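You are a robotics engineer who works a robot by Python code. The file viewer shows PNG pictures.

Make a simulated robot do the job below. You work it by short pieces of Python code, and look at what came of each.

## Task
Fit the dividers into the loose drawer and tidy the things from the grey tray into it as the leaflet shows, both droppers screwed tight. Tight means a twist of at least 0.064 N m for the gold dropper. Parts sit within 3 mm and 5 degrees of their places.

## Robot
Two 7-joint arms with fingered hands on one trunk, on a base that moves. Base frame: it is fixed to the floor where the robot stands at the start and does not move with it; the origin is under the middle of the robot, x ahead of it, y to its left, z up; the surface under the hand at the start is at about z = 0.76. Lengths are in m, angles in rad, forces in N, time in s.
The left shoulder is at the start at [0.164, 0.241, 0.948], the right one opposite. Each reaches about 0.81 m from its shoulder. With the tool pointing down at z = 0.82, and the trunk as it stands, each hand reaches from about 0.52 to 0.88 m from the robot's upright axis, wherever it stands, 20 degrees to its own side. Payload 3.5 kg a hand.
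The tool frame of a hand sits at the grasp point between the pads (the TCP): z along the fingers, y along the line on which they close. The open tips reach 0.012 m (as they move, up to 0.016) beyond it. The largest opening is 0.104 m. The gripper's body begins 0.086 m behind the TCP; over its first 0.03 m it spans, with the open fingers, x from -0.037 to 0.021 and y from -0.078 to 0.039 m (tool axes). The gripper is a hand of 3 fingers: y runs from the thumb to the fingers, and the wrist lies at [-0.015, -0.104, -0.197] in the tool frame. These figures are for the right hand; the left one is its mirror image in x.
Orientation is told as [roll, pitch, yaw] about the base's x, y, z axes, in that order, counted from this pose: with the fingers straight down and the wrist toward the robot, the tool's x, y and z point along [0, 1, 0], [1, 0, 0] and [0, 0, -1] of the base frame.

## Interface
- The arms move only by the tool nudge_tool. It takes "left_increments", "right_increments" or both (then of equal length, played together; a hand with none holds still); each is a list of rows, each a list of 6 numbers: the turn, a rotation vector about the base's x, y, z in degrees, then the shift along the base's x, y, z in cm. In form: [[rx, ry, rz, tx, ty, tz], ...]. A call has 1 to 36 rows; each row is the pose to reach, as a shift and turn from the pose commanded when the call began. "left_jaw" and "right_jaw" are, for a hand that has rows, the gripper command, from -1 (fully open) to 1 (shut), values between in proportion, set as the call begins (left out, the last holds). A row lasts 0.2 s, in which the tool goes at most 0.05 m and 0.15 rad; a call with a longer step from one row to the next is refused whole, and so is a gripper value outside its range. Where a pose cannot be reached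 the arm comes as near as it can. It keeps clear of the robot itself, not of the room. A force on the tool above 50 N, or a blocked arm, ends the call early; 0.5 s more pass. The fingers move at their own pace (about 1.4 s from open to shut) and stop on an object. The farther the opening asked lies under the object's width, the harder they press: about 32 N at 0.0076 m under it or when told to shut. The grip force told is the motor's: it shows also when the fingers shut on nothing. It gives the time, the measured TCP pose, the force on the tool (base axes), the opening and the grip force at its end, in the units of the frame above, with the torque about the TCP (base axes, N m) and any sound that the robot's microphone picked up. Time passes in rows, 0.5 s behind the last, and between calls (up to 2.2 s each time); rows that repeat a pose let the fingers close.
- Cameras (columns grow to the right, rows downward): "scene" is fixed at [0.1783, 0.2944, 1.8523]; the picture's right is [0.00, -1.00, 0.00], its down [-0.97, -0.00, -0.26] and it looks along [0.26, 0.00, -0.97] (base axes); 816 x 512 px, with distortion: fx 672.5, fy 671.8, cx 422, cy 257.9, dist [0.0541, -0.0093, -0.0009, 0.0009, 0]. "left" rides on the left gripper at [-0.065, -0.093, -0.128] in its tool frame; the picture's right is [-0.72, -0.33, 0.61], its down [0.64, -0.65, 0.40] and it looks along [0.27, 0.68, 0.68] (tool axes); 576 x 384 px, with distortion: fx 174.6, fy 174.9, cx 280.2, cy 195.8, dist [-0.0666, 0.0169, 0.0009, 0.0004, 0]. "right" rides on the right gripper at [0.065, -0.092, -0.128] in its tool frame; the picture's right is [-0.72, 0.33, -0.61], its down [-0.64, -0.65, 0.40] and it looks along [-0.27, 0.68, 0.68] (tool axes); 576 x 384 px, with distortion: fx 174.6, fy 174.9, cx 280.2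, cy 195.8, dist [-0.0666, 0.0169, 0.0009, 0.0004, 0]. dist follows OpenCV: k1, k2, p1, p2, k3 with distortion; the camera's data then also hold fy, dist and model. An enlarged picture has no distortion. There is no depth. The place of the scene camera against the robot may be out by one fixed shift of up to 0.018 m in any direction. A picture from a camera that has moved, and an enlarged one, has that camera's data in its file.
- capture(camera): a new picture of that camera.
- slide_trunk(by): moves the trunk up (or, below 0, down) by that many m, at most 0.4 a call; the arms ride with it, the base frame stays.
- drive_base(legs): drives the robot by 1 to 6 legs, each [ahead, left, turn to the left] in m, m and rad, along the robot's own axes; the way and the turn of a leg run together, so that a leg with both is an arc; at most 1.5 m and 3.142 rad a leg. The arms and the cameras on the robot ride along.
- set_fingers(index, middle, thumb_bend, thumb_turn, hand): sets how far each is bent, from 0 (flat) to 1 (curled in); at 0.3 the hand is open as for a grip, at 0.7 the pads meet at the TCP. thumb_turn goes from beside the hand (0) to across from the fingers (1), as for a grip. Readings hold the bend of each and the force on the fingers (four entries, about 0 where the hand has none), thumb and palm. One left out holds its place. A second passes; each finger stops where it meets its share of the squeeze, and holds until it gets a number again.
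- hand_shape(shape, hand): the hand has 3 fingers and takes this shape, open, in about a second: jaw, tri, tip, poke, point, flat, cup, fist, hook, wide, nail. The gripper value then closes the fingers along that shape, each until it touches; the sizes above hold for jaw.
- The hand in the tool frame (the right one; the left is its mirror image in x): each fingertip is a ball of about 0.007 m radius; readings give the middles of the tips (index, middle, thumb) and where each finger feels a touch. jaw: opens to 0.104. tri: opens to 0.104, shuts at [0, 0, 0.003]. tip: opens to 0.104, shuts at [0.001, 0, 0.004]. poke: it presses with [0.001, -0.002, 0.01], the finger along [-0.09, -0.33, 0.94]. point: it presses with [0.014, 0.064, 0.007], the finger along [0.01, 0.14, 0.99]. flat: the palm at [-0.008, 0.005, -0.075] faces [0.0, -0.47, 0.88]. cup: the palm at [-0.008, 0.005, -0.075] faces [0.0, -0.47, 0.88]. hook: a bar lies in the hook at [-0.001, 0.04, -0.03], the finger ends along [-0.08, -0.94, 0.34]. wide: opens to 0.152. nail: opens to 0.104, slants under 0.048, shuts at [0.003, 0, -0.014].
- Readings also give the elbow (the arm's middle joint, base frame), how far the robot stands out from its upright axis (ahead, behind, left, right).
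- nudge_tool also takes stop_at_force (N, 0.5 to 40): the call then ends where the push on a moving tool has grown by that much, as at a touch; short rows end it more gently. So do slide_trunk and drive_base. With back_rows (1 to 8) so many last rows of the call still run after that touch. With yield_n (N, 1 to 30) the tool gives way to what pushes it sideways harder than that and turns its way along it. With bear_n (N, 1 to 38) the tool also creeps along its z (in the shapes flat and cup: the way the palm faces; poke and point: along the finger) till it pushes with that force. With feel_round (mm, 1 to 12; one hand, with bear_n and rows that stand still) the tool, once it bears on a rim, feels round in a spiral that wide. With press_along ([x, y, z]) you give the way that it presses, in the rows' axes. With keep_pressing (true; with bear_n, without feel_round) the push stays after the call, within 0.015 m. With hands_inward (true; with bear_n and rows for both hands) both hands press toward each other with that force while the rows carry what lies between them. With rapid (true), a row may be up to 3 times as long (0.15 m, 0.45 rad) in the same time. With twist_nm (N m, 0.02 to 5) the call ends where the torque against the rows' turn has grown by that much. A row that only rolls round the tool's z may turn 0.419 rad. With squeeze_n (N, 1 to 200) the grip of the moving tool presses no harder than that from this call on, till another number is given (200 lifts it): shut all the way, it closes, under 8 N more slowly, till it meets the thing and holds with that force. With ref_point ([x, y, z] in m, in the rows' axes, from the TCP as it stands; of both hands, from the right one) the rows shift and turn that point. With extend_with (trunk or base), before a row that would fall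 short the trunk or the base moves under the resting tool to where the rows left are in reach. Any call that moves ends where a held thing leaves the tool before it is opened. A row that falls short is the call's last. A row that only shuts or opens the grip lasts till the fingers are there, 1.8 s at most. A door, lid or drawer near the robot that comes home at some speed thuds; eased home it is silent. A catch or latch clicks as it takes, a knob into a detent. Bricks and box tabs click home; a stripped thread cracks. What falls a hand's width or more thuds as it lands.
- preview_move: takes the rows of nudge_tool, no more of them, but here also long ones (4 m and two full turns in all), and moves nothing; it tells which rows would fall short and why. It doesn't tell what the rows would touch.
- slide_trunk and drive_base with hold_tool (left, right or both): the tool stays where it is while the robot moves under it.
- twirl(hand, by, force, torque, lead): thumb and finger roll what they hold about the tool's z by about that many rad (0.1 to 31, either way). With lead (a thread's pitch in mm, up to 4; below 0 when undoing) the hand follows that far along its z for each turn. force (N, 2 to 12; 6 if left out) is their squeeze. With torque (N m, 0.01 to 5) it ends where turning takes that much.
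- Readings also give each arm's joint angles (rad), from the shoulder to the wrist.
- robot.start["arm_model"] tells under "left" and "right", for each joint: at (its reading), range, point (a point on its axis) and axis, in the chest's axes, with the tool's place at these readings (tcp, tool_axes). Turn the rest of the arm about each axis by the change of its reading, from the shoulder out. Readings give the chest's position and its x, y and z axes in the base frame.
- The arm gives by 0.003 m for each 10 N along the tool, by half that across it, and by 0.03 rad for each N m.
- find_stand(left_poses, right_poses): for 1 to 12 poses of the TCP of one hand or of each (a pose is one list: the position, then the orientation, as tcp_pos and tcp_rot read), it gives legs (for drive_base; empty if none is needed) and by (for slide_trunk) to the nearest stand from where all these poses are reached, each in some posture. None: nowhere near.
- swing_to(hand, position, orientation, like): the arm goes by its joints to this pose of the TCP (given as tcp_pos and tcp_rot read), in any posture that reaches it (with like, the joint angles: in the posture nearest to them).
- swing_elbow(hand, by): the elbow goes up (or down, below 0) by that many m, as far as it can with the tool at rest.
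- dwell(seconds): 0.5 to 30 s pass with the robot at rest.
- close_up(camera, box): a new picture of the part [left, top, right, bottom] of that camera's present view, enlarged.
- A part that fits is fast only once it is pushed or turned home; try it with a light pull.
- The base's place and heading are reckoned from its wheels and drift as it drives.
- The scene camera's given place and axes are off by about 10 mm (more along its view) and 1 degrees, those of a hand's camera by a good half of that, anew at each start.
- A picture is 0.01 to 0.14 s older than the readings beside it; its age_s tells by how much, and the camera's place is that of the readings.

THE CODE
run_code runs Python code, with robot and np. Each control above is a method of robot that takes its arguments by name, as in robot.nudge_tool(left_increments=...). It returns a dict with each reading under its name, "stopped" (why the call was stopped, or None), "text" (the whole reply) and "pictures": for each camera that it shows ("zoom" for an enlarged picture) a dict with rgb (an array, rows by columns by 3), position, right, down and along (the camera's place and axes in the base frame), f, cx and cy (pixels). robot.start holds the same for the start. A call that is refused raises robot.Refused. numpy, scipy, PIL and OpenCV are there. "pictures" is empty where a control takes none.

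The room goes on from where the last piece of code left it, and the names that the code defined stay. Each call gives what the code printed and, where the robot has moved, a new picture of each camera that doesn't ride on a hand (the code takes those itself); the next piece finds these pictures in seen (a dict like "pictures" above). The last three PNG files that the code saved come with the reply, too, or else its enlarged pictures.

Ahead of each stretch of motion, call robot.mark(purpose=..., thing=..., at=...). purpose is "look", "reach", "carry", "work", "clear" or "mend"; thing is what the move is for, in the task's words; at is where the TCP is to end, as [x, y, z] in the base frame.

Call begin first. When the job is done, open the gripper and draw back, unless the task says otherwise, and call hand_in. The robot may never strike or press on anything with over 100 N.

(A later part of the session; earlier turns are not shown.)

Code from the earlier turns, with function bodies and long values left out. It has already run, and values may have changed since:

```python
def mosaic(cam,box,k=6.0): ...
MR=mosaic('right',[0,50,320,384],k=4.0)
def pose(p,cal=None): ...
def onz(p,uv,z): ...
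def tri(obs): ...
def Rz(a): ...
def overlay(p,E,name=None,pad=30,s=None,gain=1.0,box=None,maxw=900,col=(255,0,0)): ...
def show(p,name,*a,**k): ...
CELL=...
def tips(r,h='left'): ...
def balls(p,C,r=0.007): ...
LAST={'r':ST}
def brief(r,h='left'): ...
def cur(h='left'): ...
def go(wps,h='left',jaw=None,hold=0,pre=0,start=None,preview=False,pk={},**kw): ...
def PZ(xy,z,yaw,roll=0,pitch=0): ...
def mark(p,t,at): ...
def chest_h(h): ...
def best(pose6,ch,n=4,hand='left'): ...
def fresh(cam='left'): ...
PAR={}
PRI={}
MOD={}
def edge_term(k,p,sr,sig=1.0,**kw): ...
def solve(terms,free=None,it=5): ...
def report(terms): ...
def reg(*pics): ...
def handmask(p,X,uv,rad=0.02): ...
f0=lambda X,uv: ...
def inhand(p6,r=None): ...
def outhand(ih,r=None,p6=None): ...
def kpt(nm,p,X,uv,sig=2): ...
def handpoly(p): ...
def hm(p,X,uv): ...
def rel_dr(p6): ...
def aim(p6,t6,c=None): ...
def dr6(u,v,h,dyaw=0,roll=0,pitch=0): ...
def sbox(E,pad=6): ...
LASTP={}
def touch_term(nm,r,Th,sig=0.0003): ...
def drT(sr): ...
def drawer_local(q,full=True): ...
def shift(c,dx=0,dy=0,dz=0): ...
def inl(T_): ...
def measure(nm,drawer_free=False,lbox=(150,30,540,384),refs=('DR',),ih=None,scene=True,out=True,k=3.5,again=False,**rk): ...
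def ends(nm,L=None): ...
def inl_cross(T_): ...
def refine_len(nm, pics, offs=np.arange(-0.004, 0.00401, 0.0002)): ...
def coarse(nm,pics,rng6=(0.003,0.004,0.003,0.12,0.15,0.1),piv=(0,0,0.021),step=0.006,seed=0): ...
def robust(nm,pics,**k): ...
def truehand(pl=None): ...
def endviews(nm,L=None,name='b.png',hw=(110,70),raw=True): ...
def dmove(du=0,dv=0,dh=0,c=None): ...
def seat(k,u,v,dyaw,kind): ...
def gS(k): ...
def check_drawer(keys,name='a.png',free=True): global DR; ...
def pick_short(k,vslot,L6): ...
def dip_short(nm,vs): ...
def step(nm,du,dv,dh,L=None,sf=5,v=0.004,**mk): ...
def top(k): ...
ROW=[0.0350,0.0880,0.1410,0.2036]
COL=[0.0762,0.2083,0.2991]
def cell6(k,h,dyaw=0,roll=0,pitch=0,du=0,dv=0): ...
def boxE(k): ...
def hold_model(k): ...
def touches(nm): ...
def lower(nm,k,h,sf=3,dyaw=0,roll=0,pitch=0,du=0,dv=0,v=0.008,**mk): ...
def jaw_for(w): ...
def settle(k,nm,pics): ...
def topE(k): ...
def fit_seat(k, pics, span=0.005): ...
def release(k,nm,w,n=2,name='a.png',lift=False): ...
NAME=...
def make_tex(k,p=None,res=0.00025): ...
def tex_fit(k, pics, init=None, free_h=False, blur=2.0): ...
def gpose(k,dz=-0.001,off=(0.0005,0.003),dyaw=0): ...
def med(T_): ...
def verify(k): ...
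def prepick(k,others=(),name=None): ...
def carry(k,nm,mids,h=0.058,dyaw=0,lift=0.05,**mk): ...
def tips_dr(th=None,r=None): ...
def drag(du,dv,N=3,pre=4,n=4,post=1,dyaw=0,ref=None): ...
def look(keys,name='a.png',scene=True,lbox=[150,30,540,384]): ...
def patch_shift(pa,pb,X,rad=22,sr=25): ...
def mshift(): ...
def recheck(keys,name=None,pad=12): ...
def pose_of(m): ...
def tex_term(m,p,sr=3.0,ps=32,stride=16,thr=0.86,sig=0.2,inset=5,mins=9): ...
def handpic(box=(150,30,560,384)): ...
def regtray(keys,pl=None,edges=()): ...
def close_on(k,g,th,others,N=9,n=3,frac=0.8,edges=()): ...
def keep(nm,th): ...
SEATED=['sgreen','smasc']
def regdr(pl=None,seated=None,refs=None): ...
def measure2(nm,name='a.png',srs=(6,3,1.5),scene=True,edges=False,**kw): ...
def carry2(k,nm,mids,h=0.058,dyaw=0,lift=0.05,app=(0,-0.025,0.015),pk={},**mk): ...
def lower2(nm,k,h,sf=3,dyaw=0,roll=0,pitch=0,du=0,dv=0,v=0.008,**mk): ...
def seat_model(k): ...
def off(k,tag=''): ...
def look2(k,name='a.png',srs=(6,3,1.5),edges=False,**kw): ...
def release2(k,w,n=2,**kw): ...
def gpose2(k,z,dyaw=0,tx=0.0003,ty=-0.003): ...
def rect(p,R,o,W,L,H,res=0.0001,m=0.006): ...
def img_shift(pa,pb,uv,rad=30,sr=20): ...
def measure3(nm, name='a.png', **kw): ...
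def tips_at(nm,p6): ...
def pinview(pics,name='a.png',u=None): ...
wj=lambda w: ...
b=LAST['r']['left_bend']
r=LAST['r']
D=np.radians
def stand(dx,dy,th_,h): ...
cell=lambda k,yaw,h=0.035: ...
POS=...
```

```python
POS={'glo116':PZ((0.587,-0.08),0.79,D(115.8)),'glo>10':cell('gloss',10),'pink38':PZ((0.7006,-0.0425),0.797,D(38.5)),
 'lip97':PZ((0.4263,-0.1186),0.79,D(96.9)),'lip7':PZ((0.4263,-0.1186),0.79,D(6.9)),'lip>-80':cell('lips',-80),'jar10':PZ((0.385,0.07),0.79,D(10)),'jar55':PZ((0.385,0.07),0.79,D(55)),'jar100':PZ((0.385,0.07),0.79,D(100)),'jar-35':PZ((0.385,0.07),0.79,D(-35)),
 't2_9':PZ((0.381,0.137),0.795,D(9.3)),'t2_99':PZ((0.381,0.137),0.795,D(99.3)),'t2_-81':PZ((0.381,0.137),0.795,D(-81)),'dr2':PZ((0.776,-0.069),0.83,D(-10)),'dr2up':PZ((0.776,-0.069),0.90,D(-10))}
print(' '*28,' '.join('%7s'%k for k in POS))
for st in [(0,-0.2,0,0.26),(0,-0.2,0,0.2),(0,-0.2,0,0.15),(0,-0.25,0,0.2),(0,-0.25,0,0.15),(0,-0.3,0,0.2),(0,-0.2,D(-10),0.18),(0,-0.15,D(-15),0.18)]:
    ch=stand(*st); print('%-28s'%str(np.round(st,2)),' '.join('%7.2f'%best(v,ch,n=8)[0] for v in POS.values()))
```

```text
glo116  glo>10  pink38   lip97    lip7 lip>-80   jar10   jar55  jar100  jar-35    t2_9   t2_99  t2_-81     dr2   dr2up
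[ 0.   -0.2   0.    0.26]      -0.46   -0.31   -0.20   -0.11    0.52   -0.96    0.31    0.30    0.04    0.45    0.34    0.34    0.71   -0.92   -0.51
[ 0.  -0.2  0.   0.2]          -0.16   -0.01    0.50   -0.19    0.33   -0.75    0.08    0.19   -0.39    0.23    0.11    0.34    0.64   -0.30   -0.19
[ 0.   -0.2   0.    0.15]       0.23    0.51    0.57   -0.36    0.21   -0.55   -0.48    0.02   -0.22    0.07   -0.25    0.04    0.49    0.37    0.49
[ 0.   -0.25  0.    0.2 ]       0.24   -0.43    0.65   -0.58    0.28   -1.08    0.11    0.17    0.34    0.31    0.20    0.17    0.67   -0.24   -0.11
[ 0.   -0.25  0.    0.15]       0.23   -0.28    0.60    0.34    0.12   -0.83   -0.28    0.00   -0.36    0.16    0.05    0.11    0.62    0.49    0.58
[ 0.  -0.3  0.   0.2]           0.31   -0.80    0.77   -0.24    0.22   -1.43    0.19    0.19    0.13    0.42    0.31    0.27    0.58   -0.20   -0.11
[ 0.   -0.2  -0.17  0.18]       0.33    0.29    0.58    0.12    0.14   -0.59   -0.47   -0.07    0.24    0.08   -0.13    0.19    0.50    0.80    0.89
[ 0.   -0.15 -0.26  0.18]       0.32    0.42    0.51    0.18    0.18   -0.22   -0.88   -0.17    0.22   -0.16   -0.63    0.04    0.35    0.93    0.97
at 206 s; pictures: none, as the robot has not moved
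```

```python
pr=fresh('right'); show(pr,'a.png',s=2.2,gain=1.4); print(pose(pr)[1],pr['along'])
p=fresh('scene'); show(p,'b.png',box=[400,280,816,512],s=3,gain=1.6)
```

```text
[ 0.465  -0.0386  1.4544] [ 0.6841 -0.2693 -0.6778]
at 206 s; pictures: a.png, b.png
```

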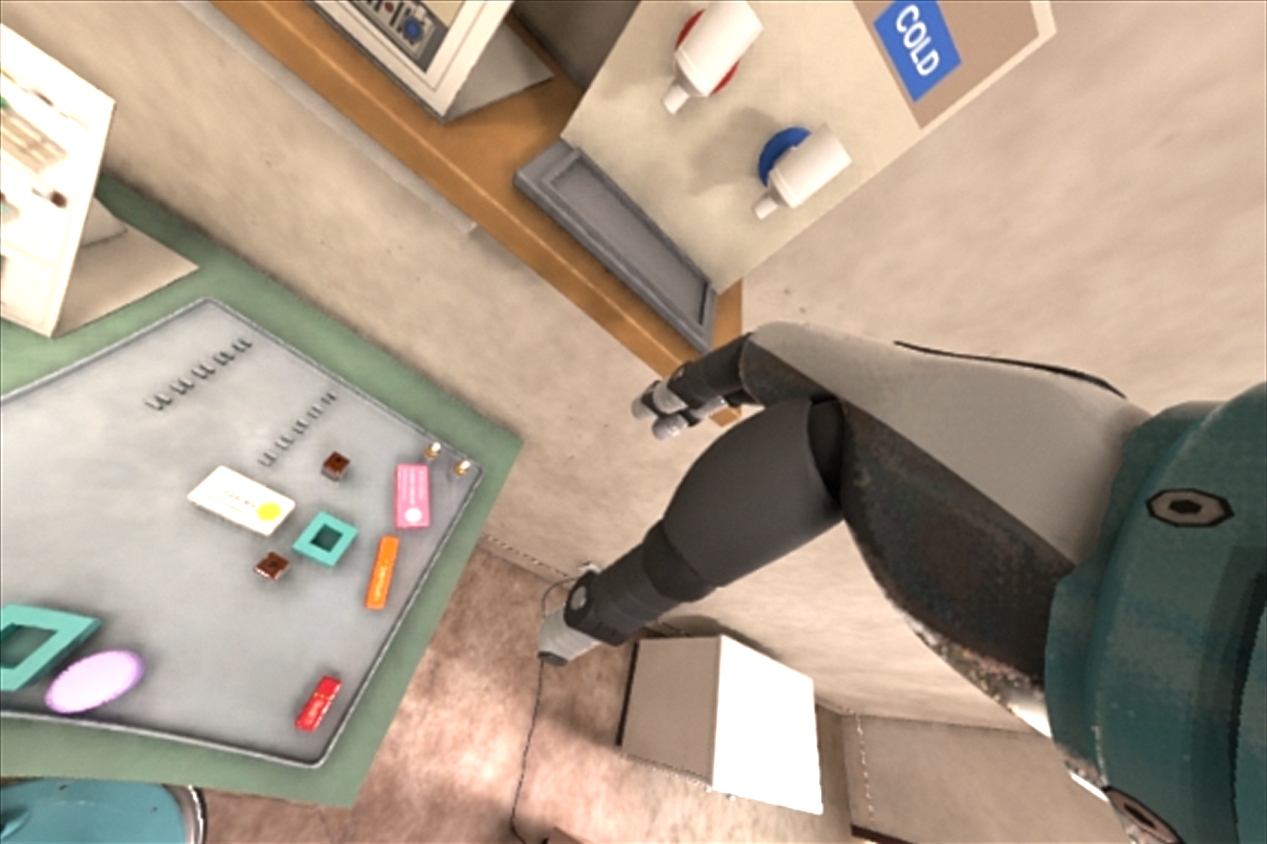

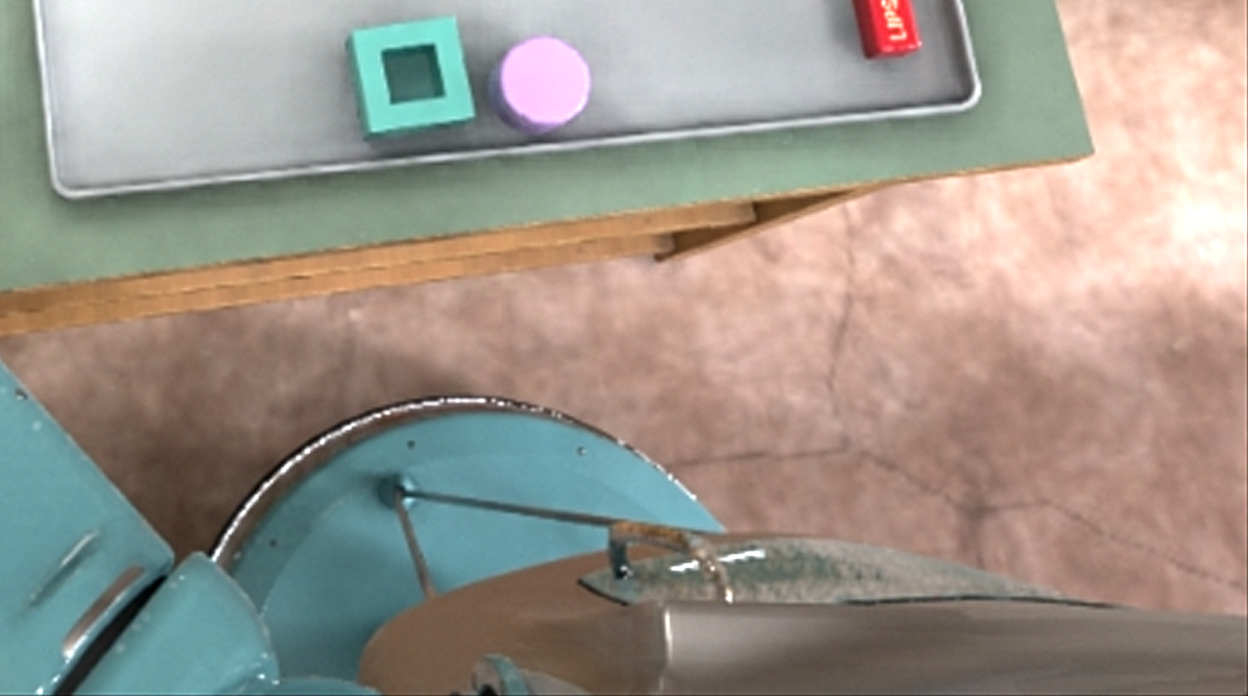

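```python
print(robot.start['pictures'].keys(), MR.keys() if isinstance(MR,dict) else type(MR))
p0=dict(robot.start['pictures']['right'],cam='right') if 'right' in robot.start['pictures'] else MR
show(p0,'a.png',s=1300/p0['rgb'].shape[1],gain=1.3); print(pose(p0)[1],p0['rgb'].shape)
pl_=fresh('left'); show(pl_,'b.png',s=2.0,gain=1.3); print(pose(pl_)[1])
```

```text
dict_keys(['scene', 'right', 'left']) dict_keys(['position', 'right', 'down', 'along', 'rgb', 'f', 'cx', 'cy', 'cam', 'tiles', '_R', '_b', 'adj', 'adjn'])
[ 0.4633 -0.0386  1.1896] (384, 576, 3)
[0.5887 0.4721 0.9401]
at 206 s; pictures: a.png, b.png
```

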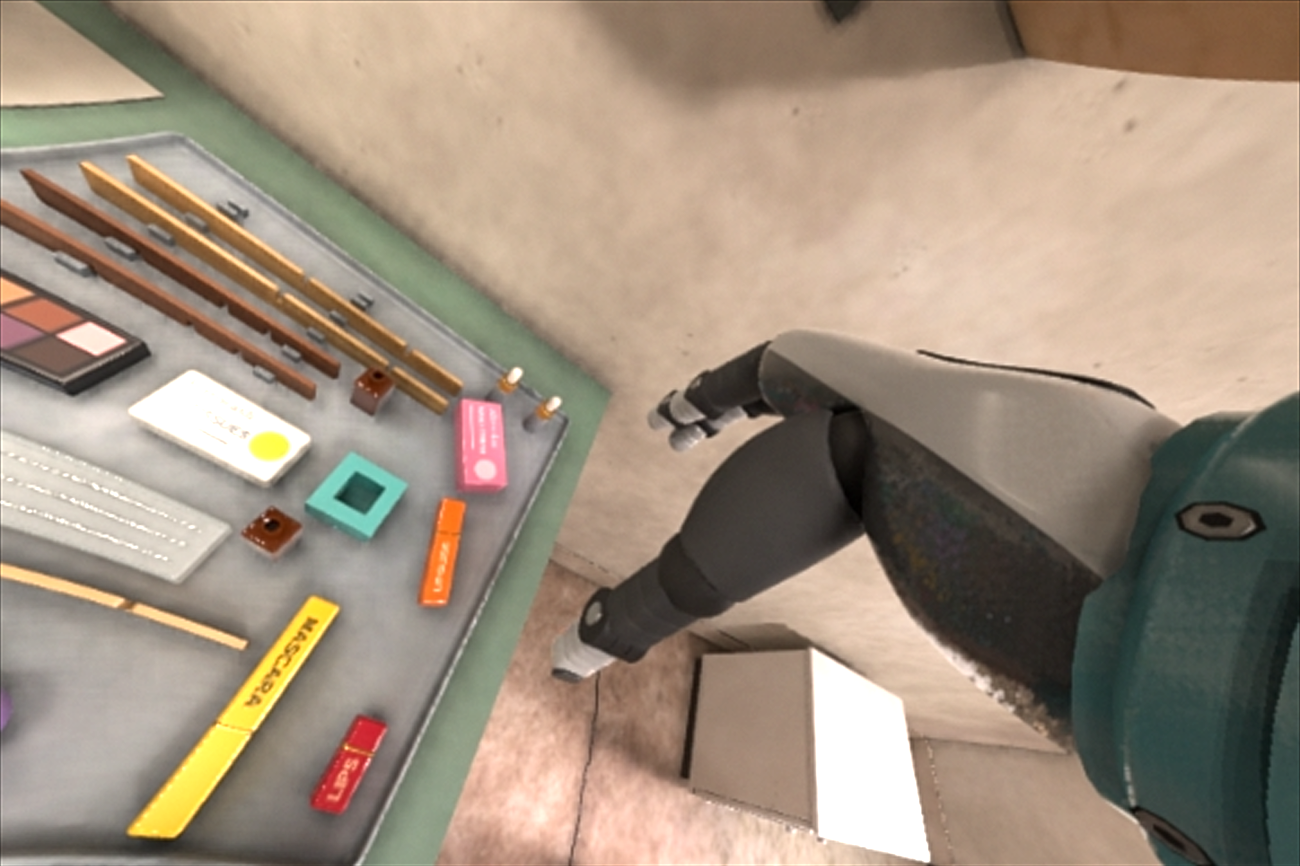

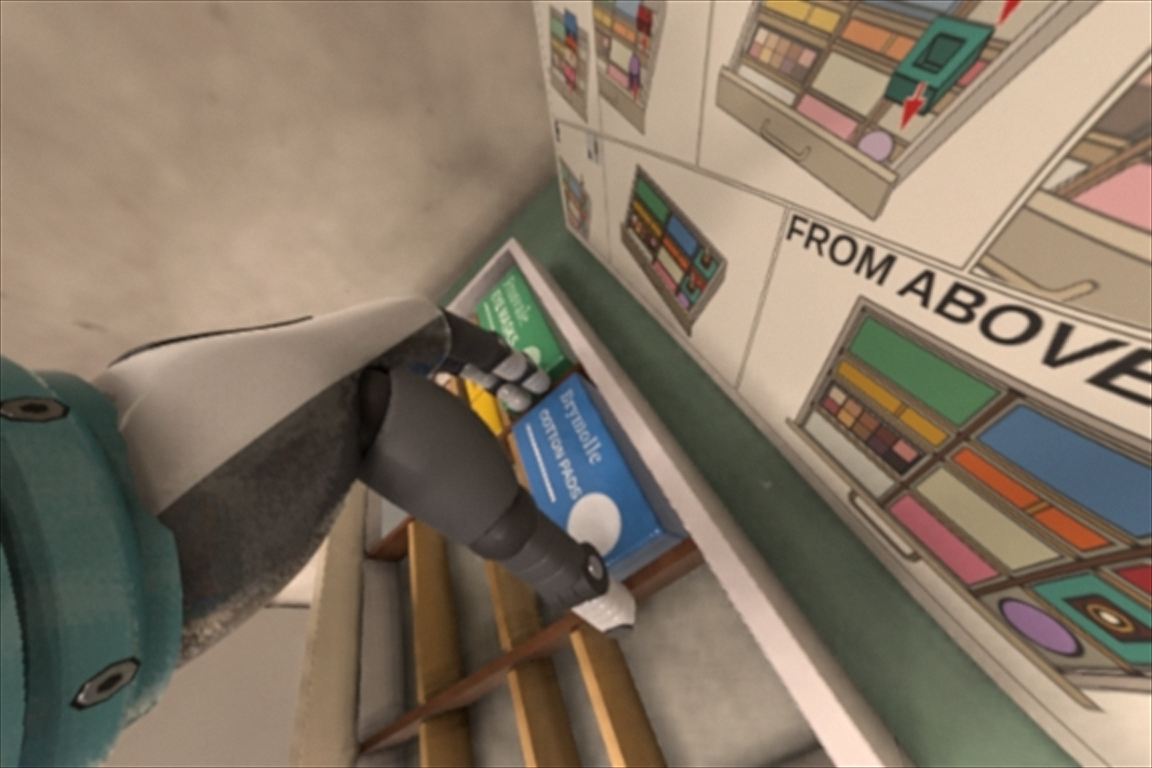

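```python
X,e=tri([(p0,(1025/2.257,58/2.257)),(pr,(741/2.2,290/2.2))]); print('shelf wall corner',X,e)
for uv in [(741,280),(741,405),(722,427),(515,185),(700,352),(443,122)]:
    print(uv,np.ravel(onz(pr,np.array(uv)/2.2,X[2]+0.01)).round(3))
print('table back right',np.ravel(onz(pr,np.array((520,440))/2.2,0.765)),'front right',np.ravel(onz(pr,np.array((350,805))/2.2,0.765)))
print('box on floor',[np.ravel(onz(pr,np.array(uv)/2.2,0.0)).round(2) for uv in [(620,745),(635,640),(545,835)]])
pz=mosaic('left',[380,120,576,384],k=5); show(pz,'a.png',s=1.0,gain=1.3); print(pz['rgb'].shape)
```

```text
shelf wall corner [ 0.9451 -0.1552  1.3009] [12.62 12.62]
(741, 280) [ 0.938 -0.156  1.311]
(741, 405) [ 0.729 -0.189  1.311]
(722, 427) [ 0.686 -0.173  1.311]
(515, 185) [0.714 0.043 1.311]
(700, 352) [ 0.74  -0.133  1.311]
(443, 122) [0.706 0.095 1.311]
table back right [ 0.9381 -0.1345  0.765 ] front right [ 0.3552 -0.2256  0.765 ]
box on floor [array([ 0.64, -1.24,  0.  ]), array([ 1.02, -1.17,  0.  ]), array([ 0.33, -1.04,  0.  ])]
(1414, 1051, 3)
at 206 s; pictures: a.png
```

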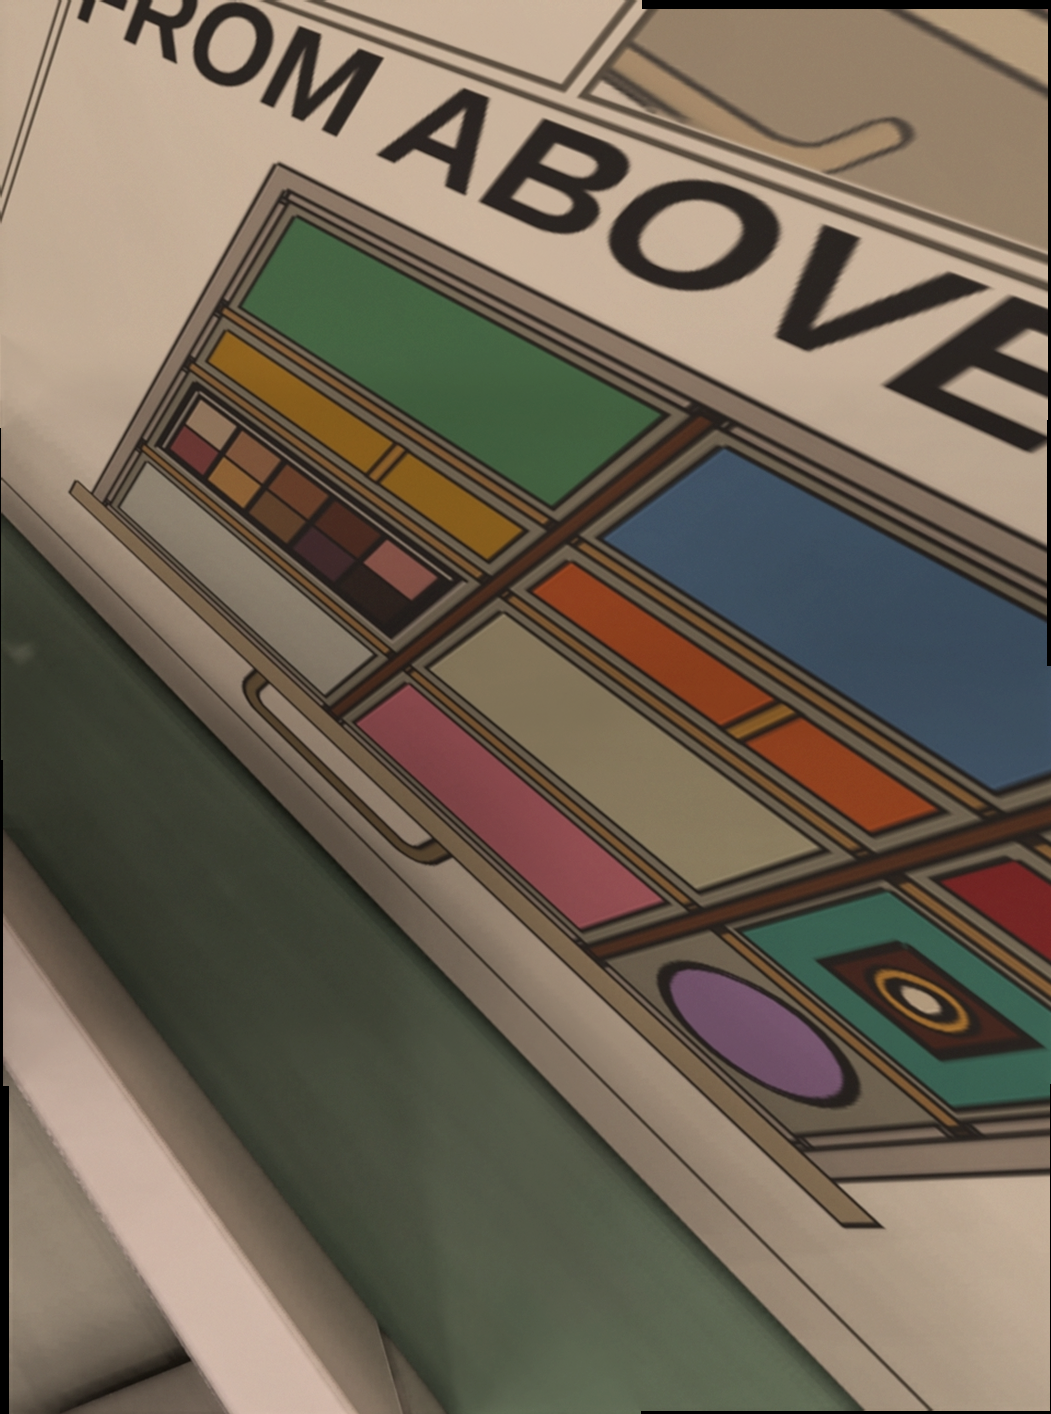

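```python
POS={'tis97':PZ((0.5686,0.1169),0.79,D(96.6)),'tis>100':cell('tissue',100),'glo116':PZ((0.587,-0.08),0.79,D(115.8)),'glo116u':PZ((0.587,-0.08),0.87,D(115.8)),'glo>10':cell('gloss',10),'pink38':PZ((0.7006,-0.0425),0.797,D(38.5)),'pink>100':cell('pink',100),
 'lip97':PZ((0.4263,-0.1186),0.79,D(96.9)),'lip97u':PZ((0.4263,-0.1186),0.86,D(96.9)),'lip>10':cell('lips',10),'jar100':PZ((0.385,0.07),0.79,D(100)),'jar-80':PZ((0.385,0.07),0.79,D(-80)),'jar>100':cell('jar',100,0.06),'jar>-80':cell('jar',-80,0.06),
 't2_99':PZ((0.381,0.137),0.795,D(99.3)),'t2_-81':PZ((0.381,0.137),0.795,D(-81)),'t2_9':PZ((0.381,0.137),0.795,D(9)),'t2>10':cell('teal2',10),'t1_7':PZ((0.582,0.008),0.795,D(6.6)),'t1>10':cell('teal1',10),'dr>2':cell('teal2',10,0.14)}
print(' '*28,' '.join('%7s'%k for k in POS))
for st in [(0,-0.2,D(-10),0.18),(0,-0.18,D(-10),0.18),(-0.02,-0.2,D(-10),0.18),(0,-0.2,D(-10),0.2),(0,-0.17,D(-15),0.2),(-0.02,-0.17,D(-15),0.2)]:
    ch=stand(*st); print('%-28s'%str(np.round(st,2)),' '.join('%7.2f'%best(v,ch,n=8)[0] for v in POS.values()))
```

```text
                               tis97 tis>100  glo116 glo116u  glo>10  pink38 pink>100   lip97  lip97u  lip>10  jar100  jar-80 jar>100 jar>-80   t2_99  t2_-81    t2_9   t2>10    t1_7   t1>10    dr>2
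[ 0.   -0.2  -0.17  0.18]       0.32    0.73    0.10    0.10    0.26    0.58    0.67    0.12    0.11    0.66    0.02    0.35    0.63    0.34    0.02    0.50   -0.13    0.62    0.54    0.57    0.50
[ 0.   -0.18 -0.17  0.18]       0.32    0.75    0.11    0.10    0.34    0.56    0.66   -0.69    0.34    0.72    0.00    0.32    0.59    0.40    0.06    0.44   -0.32    0.61    0.55    0.74    0.47
[-0.02 -0.2  -0.17  0.18]       0.32    0.76    0.21    0.23   -0.02    0.63    0.69    0.05    0.34    0.68    0.03    0.42    0.62    0.24    0.01    0.56    0.03    0.66    0.63    0.54    0.56
[ 0.   -0.2  -0.17  0.2 ]       0.32    0.66    0.16    0.13    0.22    0.64    0.60    0.34   -0.43    0.57   -0.52    0.42    0.67    0.28    0.02    0.55    0.04    0.55    0.61    0.41    0.54
[ 0.   -0.17 -0.26  0.2 ]       0.30    0.59    0.33    0.27    0.53    0.58    0.55   -0.94    0.34    0.55    0.16    0.32    0.55    0.33    0.08    0.45   -0.17    0.52    0.54    0.53    0.37
[-0.02 -0.17 -0.26  0.2 ]       0.32    0.61    0.32    0.14    0.61    0.64    0.56   -0.73   -0.51    0.56   -0.68    0.39    0.62    0.48   -0.06    0.51    0.01    0.56    0.62    0.51    0.43
at 206 s; pictures: none, as the robot has not moved
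```

```python
g=gpose2('tissue',top('tissue')-0.002,np.pi/2,-0.0005,-0.002); c0=cur(); TH=-0.227
xy=Rz(-TH)[:2,:2]@(g[:2]-[-0.01,-0.18]); w=PZ(xy,g[2]+0.045+0.06,g[5]-TH); print(w)
wps=[(shift(c0,dz=0.015),0.012),shift(c0,dz=0.06),w]
rr=go(wps,preview=True,pk=dict(blend=0.03))
if 'every row' in rr['text']:
    mark('reach',NAME['tissue'],g)
    r=go(wps,pk=dict(blend=0.03))
    r=robot.drive_base(legs=[[0.0105,-0.18,TH]]); brief(r); print(r['robot x, y, heading'])
    if r['stopped'] is None:
        r=robot.slide_trunk(by=-0.06); brief(r); print(r['chest position'],r['trunk travel left (down, up)'],r['right_tcp_pos'],r['left_shape'],r['left_joint angles'])
    pl=handpic(); overlay(pl,sum([MOD[k][1]() for k in ('tissue','teal1','teal2','bot2','DR')],[])+balls(pl,tips(LAST['r'])),'a.png',maxw=1100,gain=1.3)
```

```text
[0.4958 0.4212 0.8949 0.     0.     1.9137]
9 rows: every row is in reach

9 rows t 208.0 stop None | pos [0.4953, 0.4213, 0.8937] rot [ -0.4   -0.17 109.61] F [0.0, -0.2, 1.0] M [-0.04, 0.02, 0.01] w 0.1089 gf 0.0 ff [0.0, 0.0, 0.1, 0.1, 0.0, 0.0]
    left joints allow a turn about the tool's z of: [2.094, -0.873]
    off target mm [-0.5  0.1 -1.2] deg [-0.4  -0.17 -0.04] q [1.567, 0.831, -1.812, 1.428, 1.166, -1.772, 2.555]
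t 210.1 stop None | pos [0.5632, 0.1211, 0.8939] rot [-0.23 -0.06 96.83] F [-0.2, 0.1, 0.1] M [0.02, 0.01, 0.01] w 0.1089 gf 0.1 ff [0.0, 0.1, 0.1, 0.0, 0.0, 0.0]
[-0.0085, -0.1822, -0.218]
t 211.3 stop None | pos [0.5648, 0.1197, 0.8348] rot [-0.4  -0.11 96.94] F [0.3, 0.5, -0.2] M [-0.03, -0.01, -0.03] w 0.1089 gf 0.1 ff [0.0, 0.1, 0.1, 0.0, 0.0, 0.0]
[0.0463, -0.1959, 1.1603] [-0.253, 0.501] [0.5068, -0.4087, 1.2733] fingers [1.237, 0.873, -1.237, 1.527, 0.857, -2.014, 2.452]
at 211 s; pictures: scene, a.png
```

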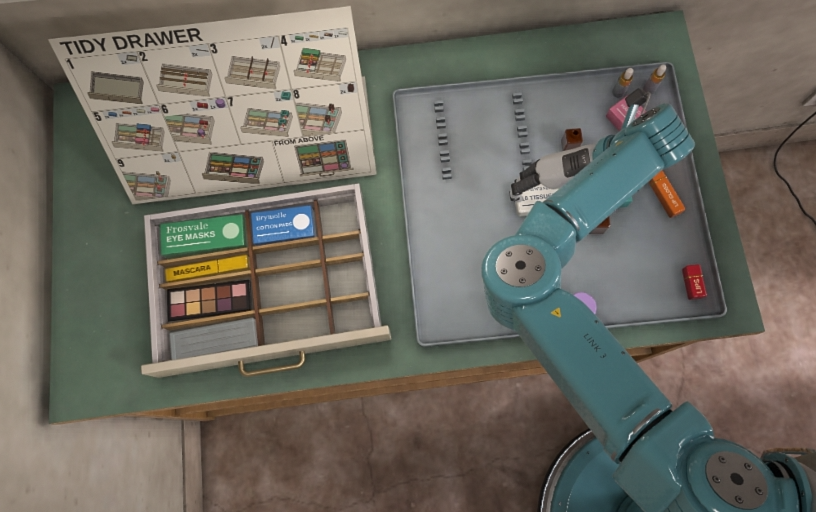

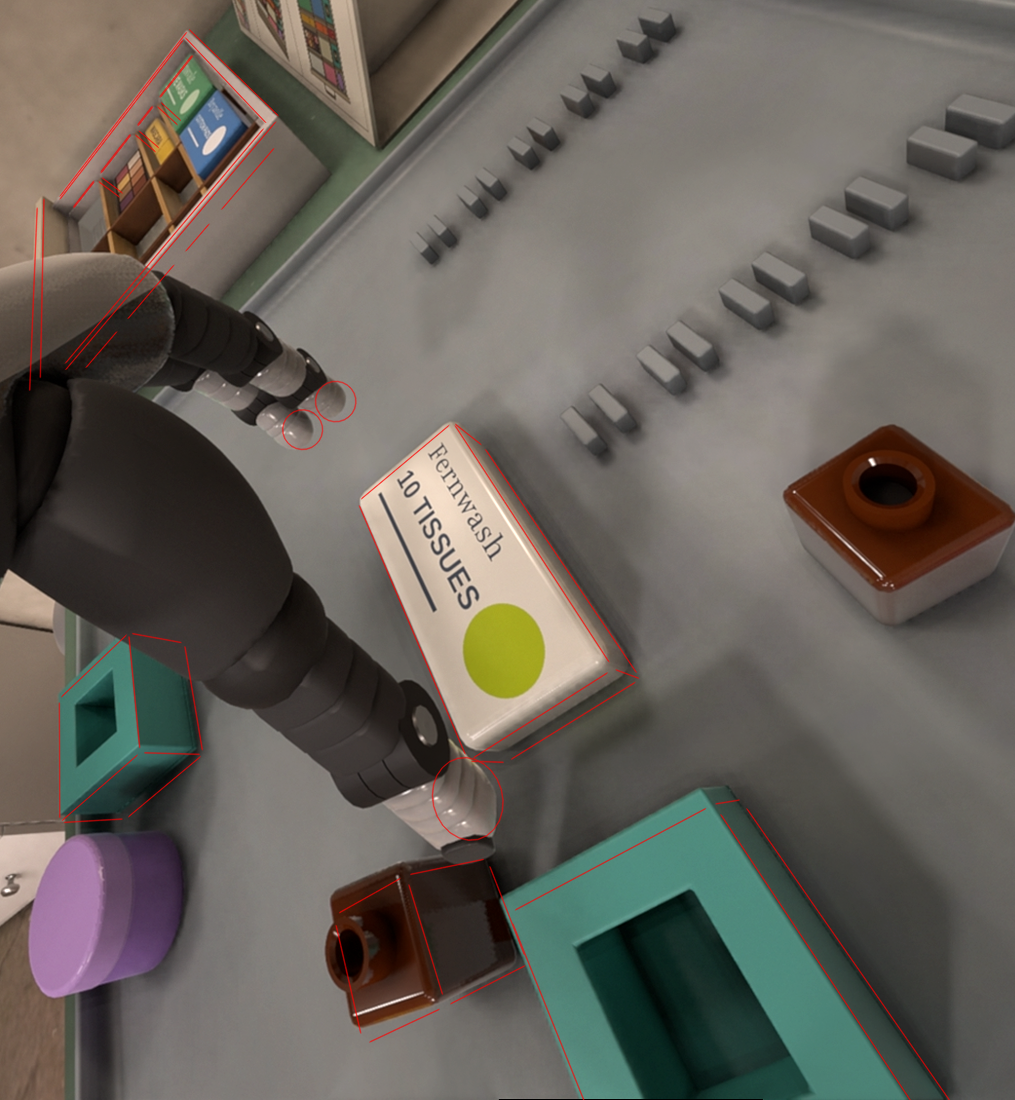

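```python
p=fresh('scene'); print(p['position'],robot.start['pictures']['scene']['position'],p['along'],robot.start['pictures']['scene']['along'])
a=pl['adjn']; PRI[a]=(np.zeros(6),np.array([.003,.003,.01,.005,.005,.002]))
for sr in (6,4,2.5,1.5): T_=[tex_term('tissue',pl,sr)]+[edge_term(k,pl,sr*2,mask=hm,sig=1.5) for k in ('teal1','teal2','DR')]; sd=solve(T_,free=[a])
report(T_); th=truehand(pl); print(PAR[a]*1000,sd[a]*1000,((th-cur())*1000).round(1))
OFFS=dict(x0=np.array(pl['position'],float),t0=PAR[a][3:].copy(),d=float(PAR[a][2]))
def handpic(box=(150,30,560,384)):
    pl=reg(mosaic('left',list(box),k=3.5)); a=pl['adjn']; m=np.r_[0,0,OFFS['d'],OFFS['t0']+np.cross([0,0,OFFS['d']],np.array(pl['position'])-OFFS['x0'])]
    PAR[a][:]=m; PRI[a]=(m.copy(),np.array([.003,.003,.004,.002,.002,.0015])); LASTP['l']=pl; return pl
r=go([shift(g,dz=0.026)],start=th,jaw=wj(0.112),pk=dict(v=0.01,vend=0.003,acc=0.005)); print(r['left_shape'],r['left_fingertips'])
pl,th=regtray(['tissue'],edges=['teal1','teal2','DR'])
overlay(pl,sum([MOD[k][1]() for k in ('tissue','teal1','teal2','bot2','DR')],[])+balls(pl,tips(LAST['r'])),'a.png',maxw=800,gain=1.3)
```

```text
[0.1783 0.2944 1.8523] [0.1783 0.2944 1.8523] [ 0.2617  0.0003 -0.9651] [ 0.2617  0.0003 -0.9651]
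Ttissue@a90 n356 0.02; teal1@a90 n67 0.39; teal2@a90 n104 0.41; DR@a90 n667 0.48
[-2.3345  1.1508 -1.6348  1.0401 -2.9661  0.0042] [0.2509 0.5502 0.1623 0.0969 0.0535 0.1056] [-1.1 -2.5  1.7  0.7  0.7  0.1]
4 rows t 212.4 stop None | pos [0.5692, 0.1215, 0.8136] rot [-0.17 -0.23 96.49] F [0.4, 0.3, -0.3] M [-0.01, -0.02, 0.0] w 0.1087 gf 0.1 ff [0.0, 0.0, 0.0, 0.0, 0.0, 0.0]
    left joints allow a turn about the tool's z of: [2.094, -0.873]
    off target mm [ 1.3  2.6 -2.3] deg [-0.17 -0.23 -0.15] q [1.208, 0.853, -1.251, 1.475, 0.831, -1.958, 2.435]
wide [[-0.0062, 0.0584, 0.0034], [0.0109, 0.0633, 0.0022], [-0.0002, -0.0624, -0.0003]]
Ttissue@a91 n338 0.02; teal1@a91 n54 0.56; teal2@a91 n121 0.47; DR@a91 n671 0.47
  true-read mm [-1.7 -2.2  1.   1.7  1.6 -0.1]
at 212 s; pictures: scene, a.png
```

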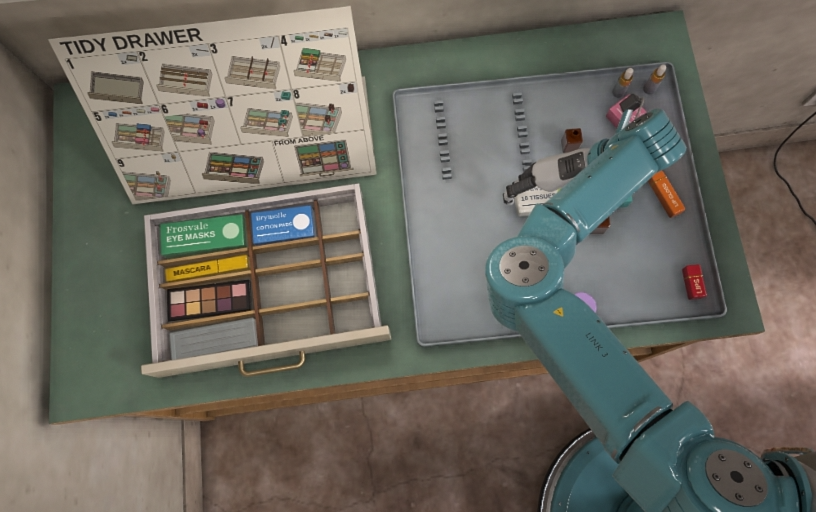

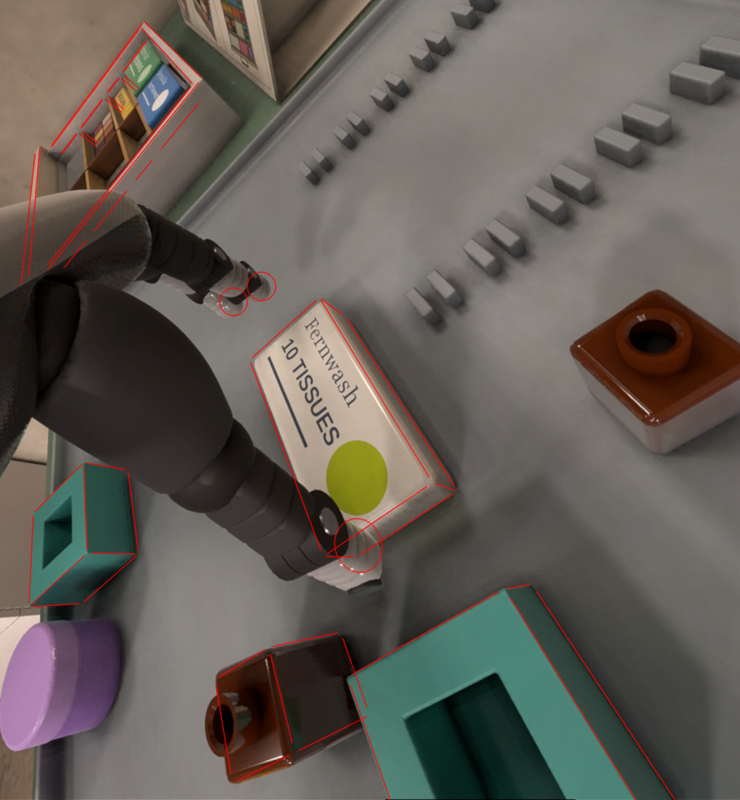

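```python
r=go([g],start=th,pk=dict(v=0.01,vend=0.003,acc=0.005),stop_at_force=5)
pl,th=regtray(['tissue'],edges=['teal1','teal2','DR']); print('true - wanted',((th-g)*1000).round(1))
if r['stopped'] is None and np.abs(th-g)[:3].max()<0.003:
    nm=close_on('tissue',g,th,[],edges=['teal1','teal2','DR','bot2'],n=4)
    overlay(LASTP['l'],MOD[nm][1](),'a.png',pad=150,maxw=700,gain=1.3)
```

```text
4 rows t 213.9 stop None | pos [0.5678, 0.1225, 0.7882] rot [-0.06  0.17 96.77] F [0.2, -0.7, -0.1] M [-0.01, 0.0, 0.0] w 0.1087 gf 0.0 ff [0.1, 0.0, 0.0, 0.0, 0.0, 0.1]
    left joints allow a turn about the tool's z of: [2.094, -1.047]
    off target mm [-0.1  3.6 -1.7] deg [-0.06  0.17  0.13] q [1.168, 0.826, -1.255, 1.419, 0.81, -1.902, 2.442]
Ttissue@a92 n302 0.02; teal1@a92 n51 1.00; teal2@a92 n113 0.96; DR@a92 n708 0.51
  true-read mm [ 0.7 -4.   0.5  0.7  2.2  2.4]
true - wanted [ 0.6 -0.4 -1.3 -0.3  5.2  4.8]
t 215.2 stop None | pos [0.5677, 0.1217, 0.7894] rot [-0.06  0.06 96.77] F [0.0, -0.4, 0.8] M [0.04, 0.04, 0.01] w 0.1017 gf 8.2 ff [0.6, 0.4, 0.1, 0.0, 0.9, 0.0]
    left_mean force: [0.08, -0.03, 0.02] / left_touch: [[-0.0059, 0.0442, -0.0012], [0.011, 0.0445, 0.0047], [-0.0001, -0.0545, -0.0015]] / right_mean force: [0.09, -0.06, -0.02] / left joints allow a turn about the tool's z of: [2.094, -1.047]
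    tips [[-0.0059, 0.0544, 0.0041], [0.0109, 0.0515, 0.004], [-0.0002, -0.0617, -0.0001]]
teal1@a93 n39 1.00; teal2@a93 n113 0.73; DR@a93 n707 0.54; bot2@a93 n34 1.49
  true-read mm [ 0.7 -3.   0.3  0.8  2.   1.6]
Tftissue@a93 n292 0.01
  thing moved [ 1.2 -3.6  0.8 -6.1  2.8  2.3] sd [0.2 0.2 0.2 2.3 2.2 1.2]
  in hand [-0.7 -5.5 20.9] [ -0.18   0.17 -90.09]
  tips in thing [[5.0, 59.8, 17.0], [-11.8, 56.9, 17.1], [-0.5, -56.3, 20.8]] touch [[5.0, 49.6, 22.3], [-11.8, 49.9, 16.3], [-0.6, -49.1, 22.3]]
  tips in drawer [[44.2, 591.8, 14.0], [61.2, 593.7, 14.2], [56.3, 707.4, 18.6]]
at 215 s; pictures: scene, a.png
```

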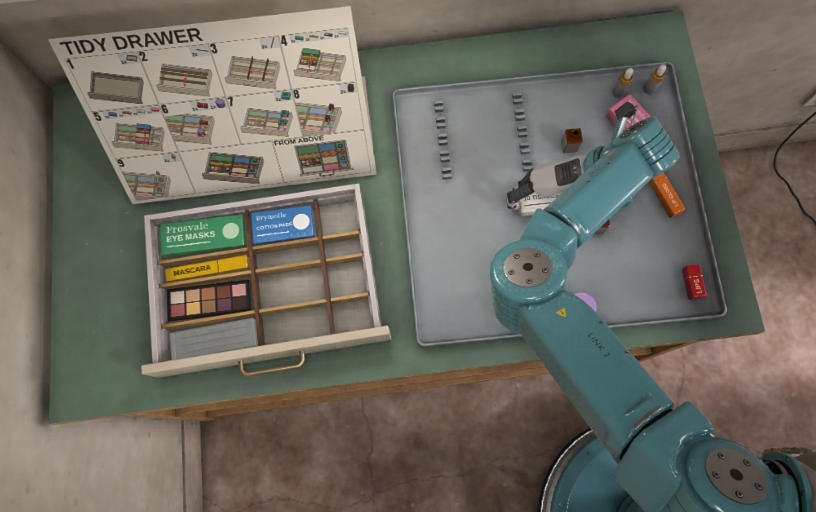

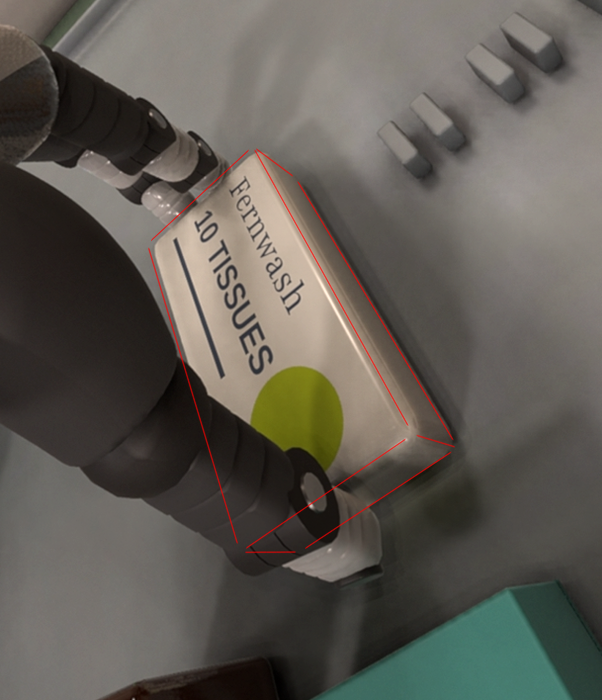

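```python
def carry2(k,nm,mids,h=0.058,dyaw=0,lift=0.05,app=(0,-0.025,0.015),pk={},pre=0,meas=None,**mk):
    c0=truehand(); h6=aim(PAR[nm],cell6(k,h,dyaw),c0)
    wps=[(shift(c0,dz=0.015),0.012),shift(c0,dz=lift)]+mids(c0,h6)+[shift(h6,*app),h6]
    rr=go(wps,start=c0,preview=True,pk=dict(blend=0.03,**pk))
    if 'every row' not in rr['text']: return None
    mark('carry',NAME[k],aim(PAR[nm],cell6(k,0.02,dyaw),c0))
    r=go(wps,start=c0,pre=pre,pk=dict(blend=0.03,**pk)); return (meas or measure2)(nm,**mk)
th=carry2('tissue',nm,lambda c0,h6:[np.r_[0.47,0.36,0.87,h6[3:]]],h=0.045,lift=0.07,app=(0.005,-0.035,0.025),pre=2)
```

```text
17 rows: every row is in reach

19 rows t 219.5 stop None | pos [0.403, 0.5426, 0.8379] rot [ 0.   -0.34 99.81] F [0.0, 0.0, -0.7] M [-0.03, 0.01, -0.01] w 0.0985 gf 9.4 ff [6.6, 3.9, 0.0, 0.0, 10.4, 0.0]
    left_touch: [[-0.006, 0.044, 0.0014], [0.0116, 0.0445, 0.0041], [0.0, -0.0556, 0.0005]] / left joints allow a turn about the tool's z of: [0.873, -0.698]
    off target mm [-1.   3.2  0.5] deg [ 0.17 -0.16 -0.31] q [1.049, 1.696, -1.468, 1.223, 1.131, -1.08, 1.784]
Tsgreen@a94 n482 0.04; Tsmasc@a94 n148 0.26; Tspal@a94 n332 0.04; Tsblue@a94 n354 0.03; DR@a94 n723 0.82; sA@a94 n212 0.56; sB@a94 n320 0.35; sC@a94 n117 1.67; sS1@a94 n115 0.60; sS2@a94 n237 0.42
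  true-read mm [-0.1 -3.7  0.9 -3.1 -0.6 -0.7]
Tftissue@a94 n288 0.02; Tftissue@scene n70 0.01
  u,v,h,roll,pitch,yaw [143.36 210.05  45.03   0.28   3.87  -0.33] sd [0.1 0.1 0.1 1.5 2.4 0.9]
  in hand [ 0.4 -7.1 22.3] [ -0.1    4.04 -90.11]
  tips in thing [[4.4, 56.5, 18.1], [-12.5, 55.6, 17.2], [-0.4, -53.9, 21.6]] touch [[4.9, 51.1, 21.3], [-12.5, 51.5, 17.4], [-1.0, -48.5, 21.7]]
  tips in drawer [[137.4, 153.7, 63.1], [154.3, 154.4, 63.3], [142.6, 264.1, 66.4]]
at 219 s; pictures: scene, a.png
```

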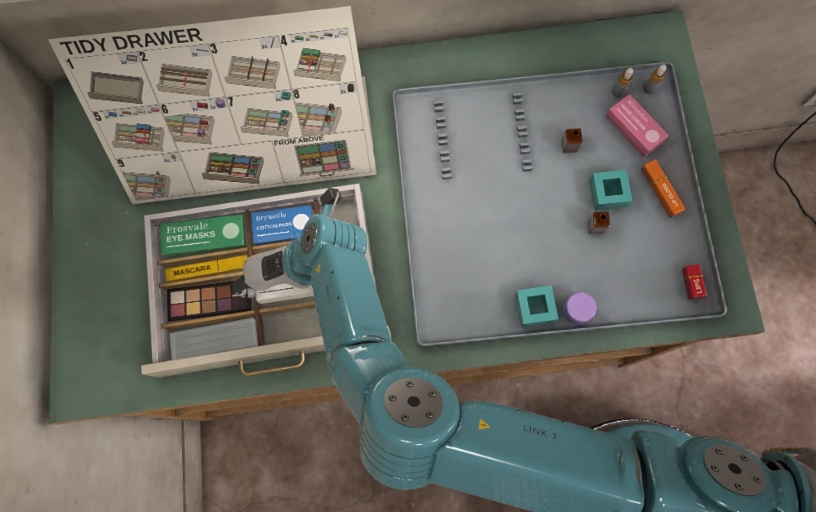

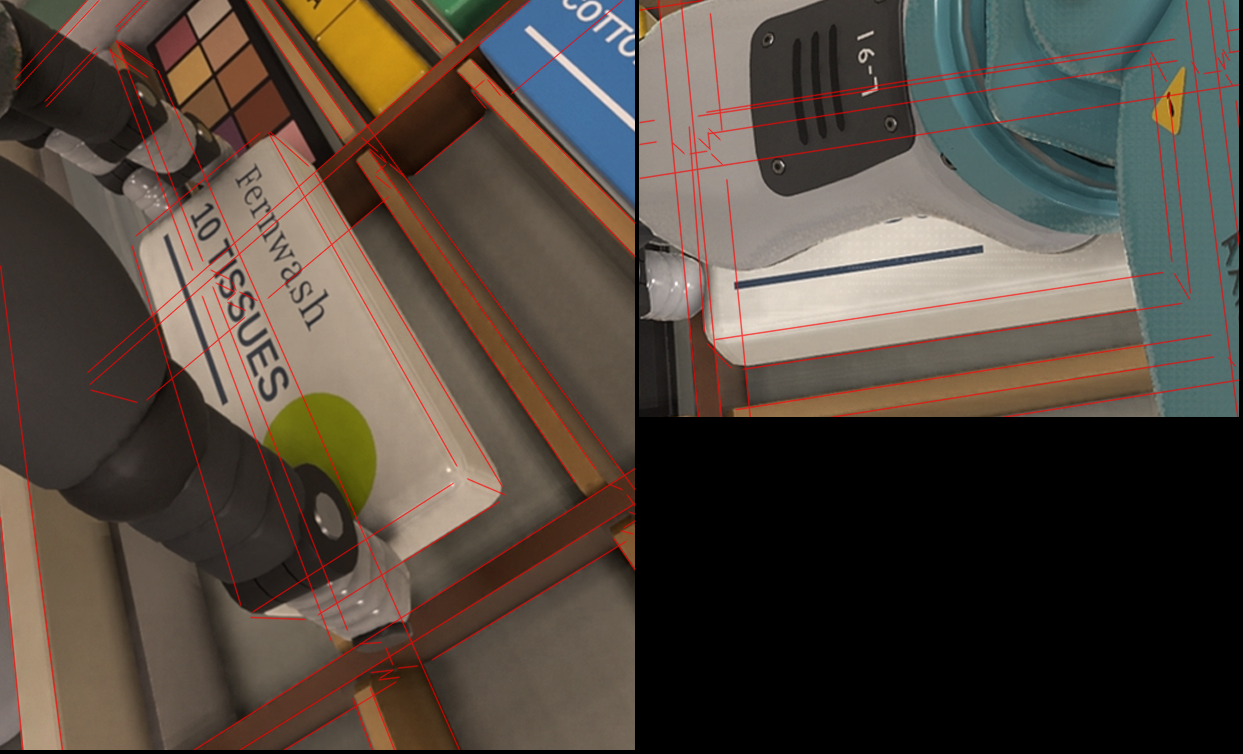

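```python
SEATED=['sgreen','spal','sblue']
r=lower2(nm,'tissue',0.018,v=0.009)
```

```text
5 rows t 221.1 stop None | pos [0.4044, 0.5436, 0.8088] rot [ -3.84   0.06 100.27] F [-0.6, 0.3, -0.1] M [0.0, 0.01, 0.0] w 0.0985 gf 8.8 ff [6.5, 3.8, 0.0, 0.1, 10.3, 0.0]
    left_touch: [[-0.0055, 0.0433, 0.0008], [0.0109, 0.0439, 0.0036], [-0.0005, -0.0562, 0.002]] / left joints allow a turn about the tool's z of: [0.873, -0.698]
    off target mm [ 1.   2.7 -2.9] deg [0.2  0.15 0.14] q [1.004, 1.676, -1.539, 1.216, 1.127, -0.939, 1.908]
Tsgreen@a95 n482 0.05; Tspal@a95 n344 0.05; Tsblue@a95 n354 0.04; DR@a95 n665 0.93; sA@a95 n322 0.68; sB@a95 n311 0.39; sC@a95 n78 1.77; sS1@a95 n114 0.63; sS2@a95 n233 0.52
  true-read mm [-0.1 -3.6  1.  -6.9 -1.4 -0.2]
Tftissue@a95 n292 0.01; Tftissue@scene n12 0.00
  u,v,h,roll,pitch,yaw [140.41 209.09  15.79   0.11  -0.08   0.09] sd [0.1 0.1 0.1 1.9 2.5 1.1]
  in hand [ 0.7 -6.8 22.6] [  0.07   4.16 -90.15]
  tips in thing [[4.5, 56.2, 18.3], [-12.4, 55.4, 17.4], [-0.2, -54.2, 22.1]] touch [[4.4, 50.1, 22.1], [-11.7, 50.7, 18.2], [-0.2, -49.4, 20.7]]
  tips in drawer [[136.0, 152.9, 34.2], [152.9, 153.8, 33.3], [140.5, 263.3, 37.8]]
want 141.0 208.3 hand err [ 0.9 -1.  -1.8 -3.4  1.2  2.2]
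at 221 s; pictures: scene, a.png
```

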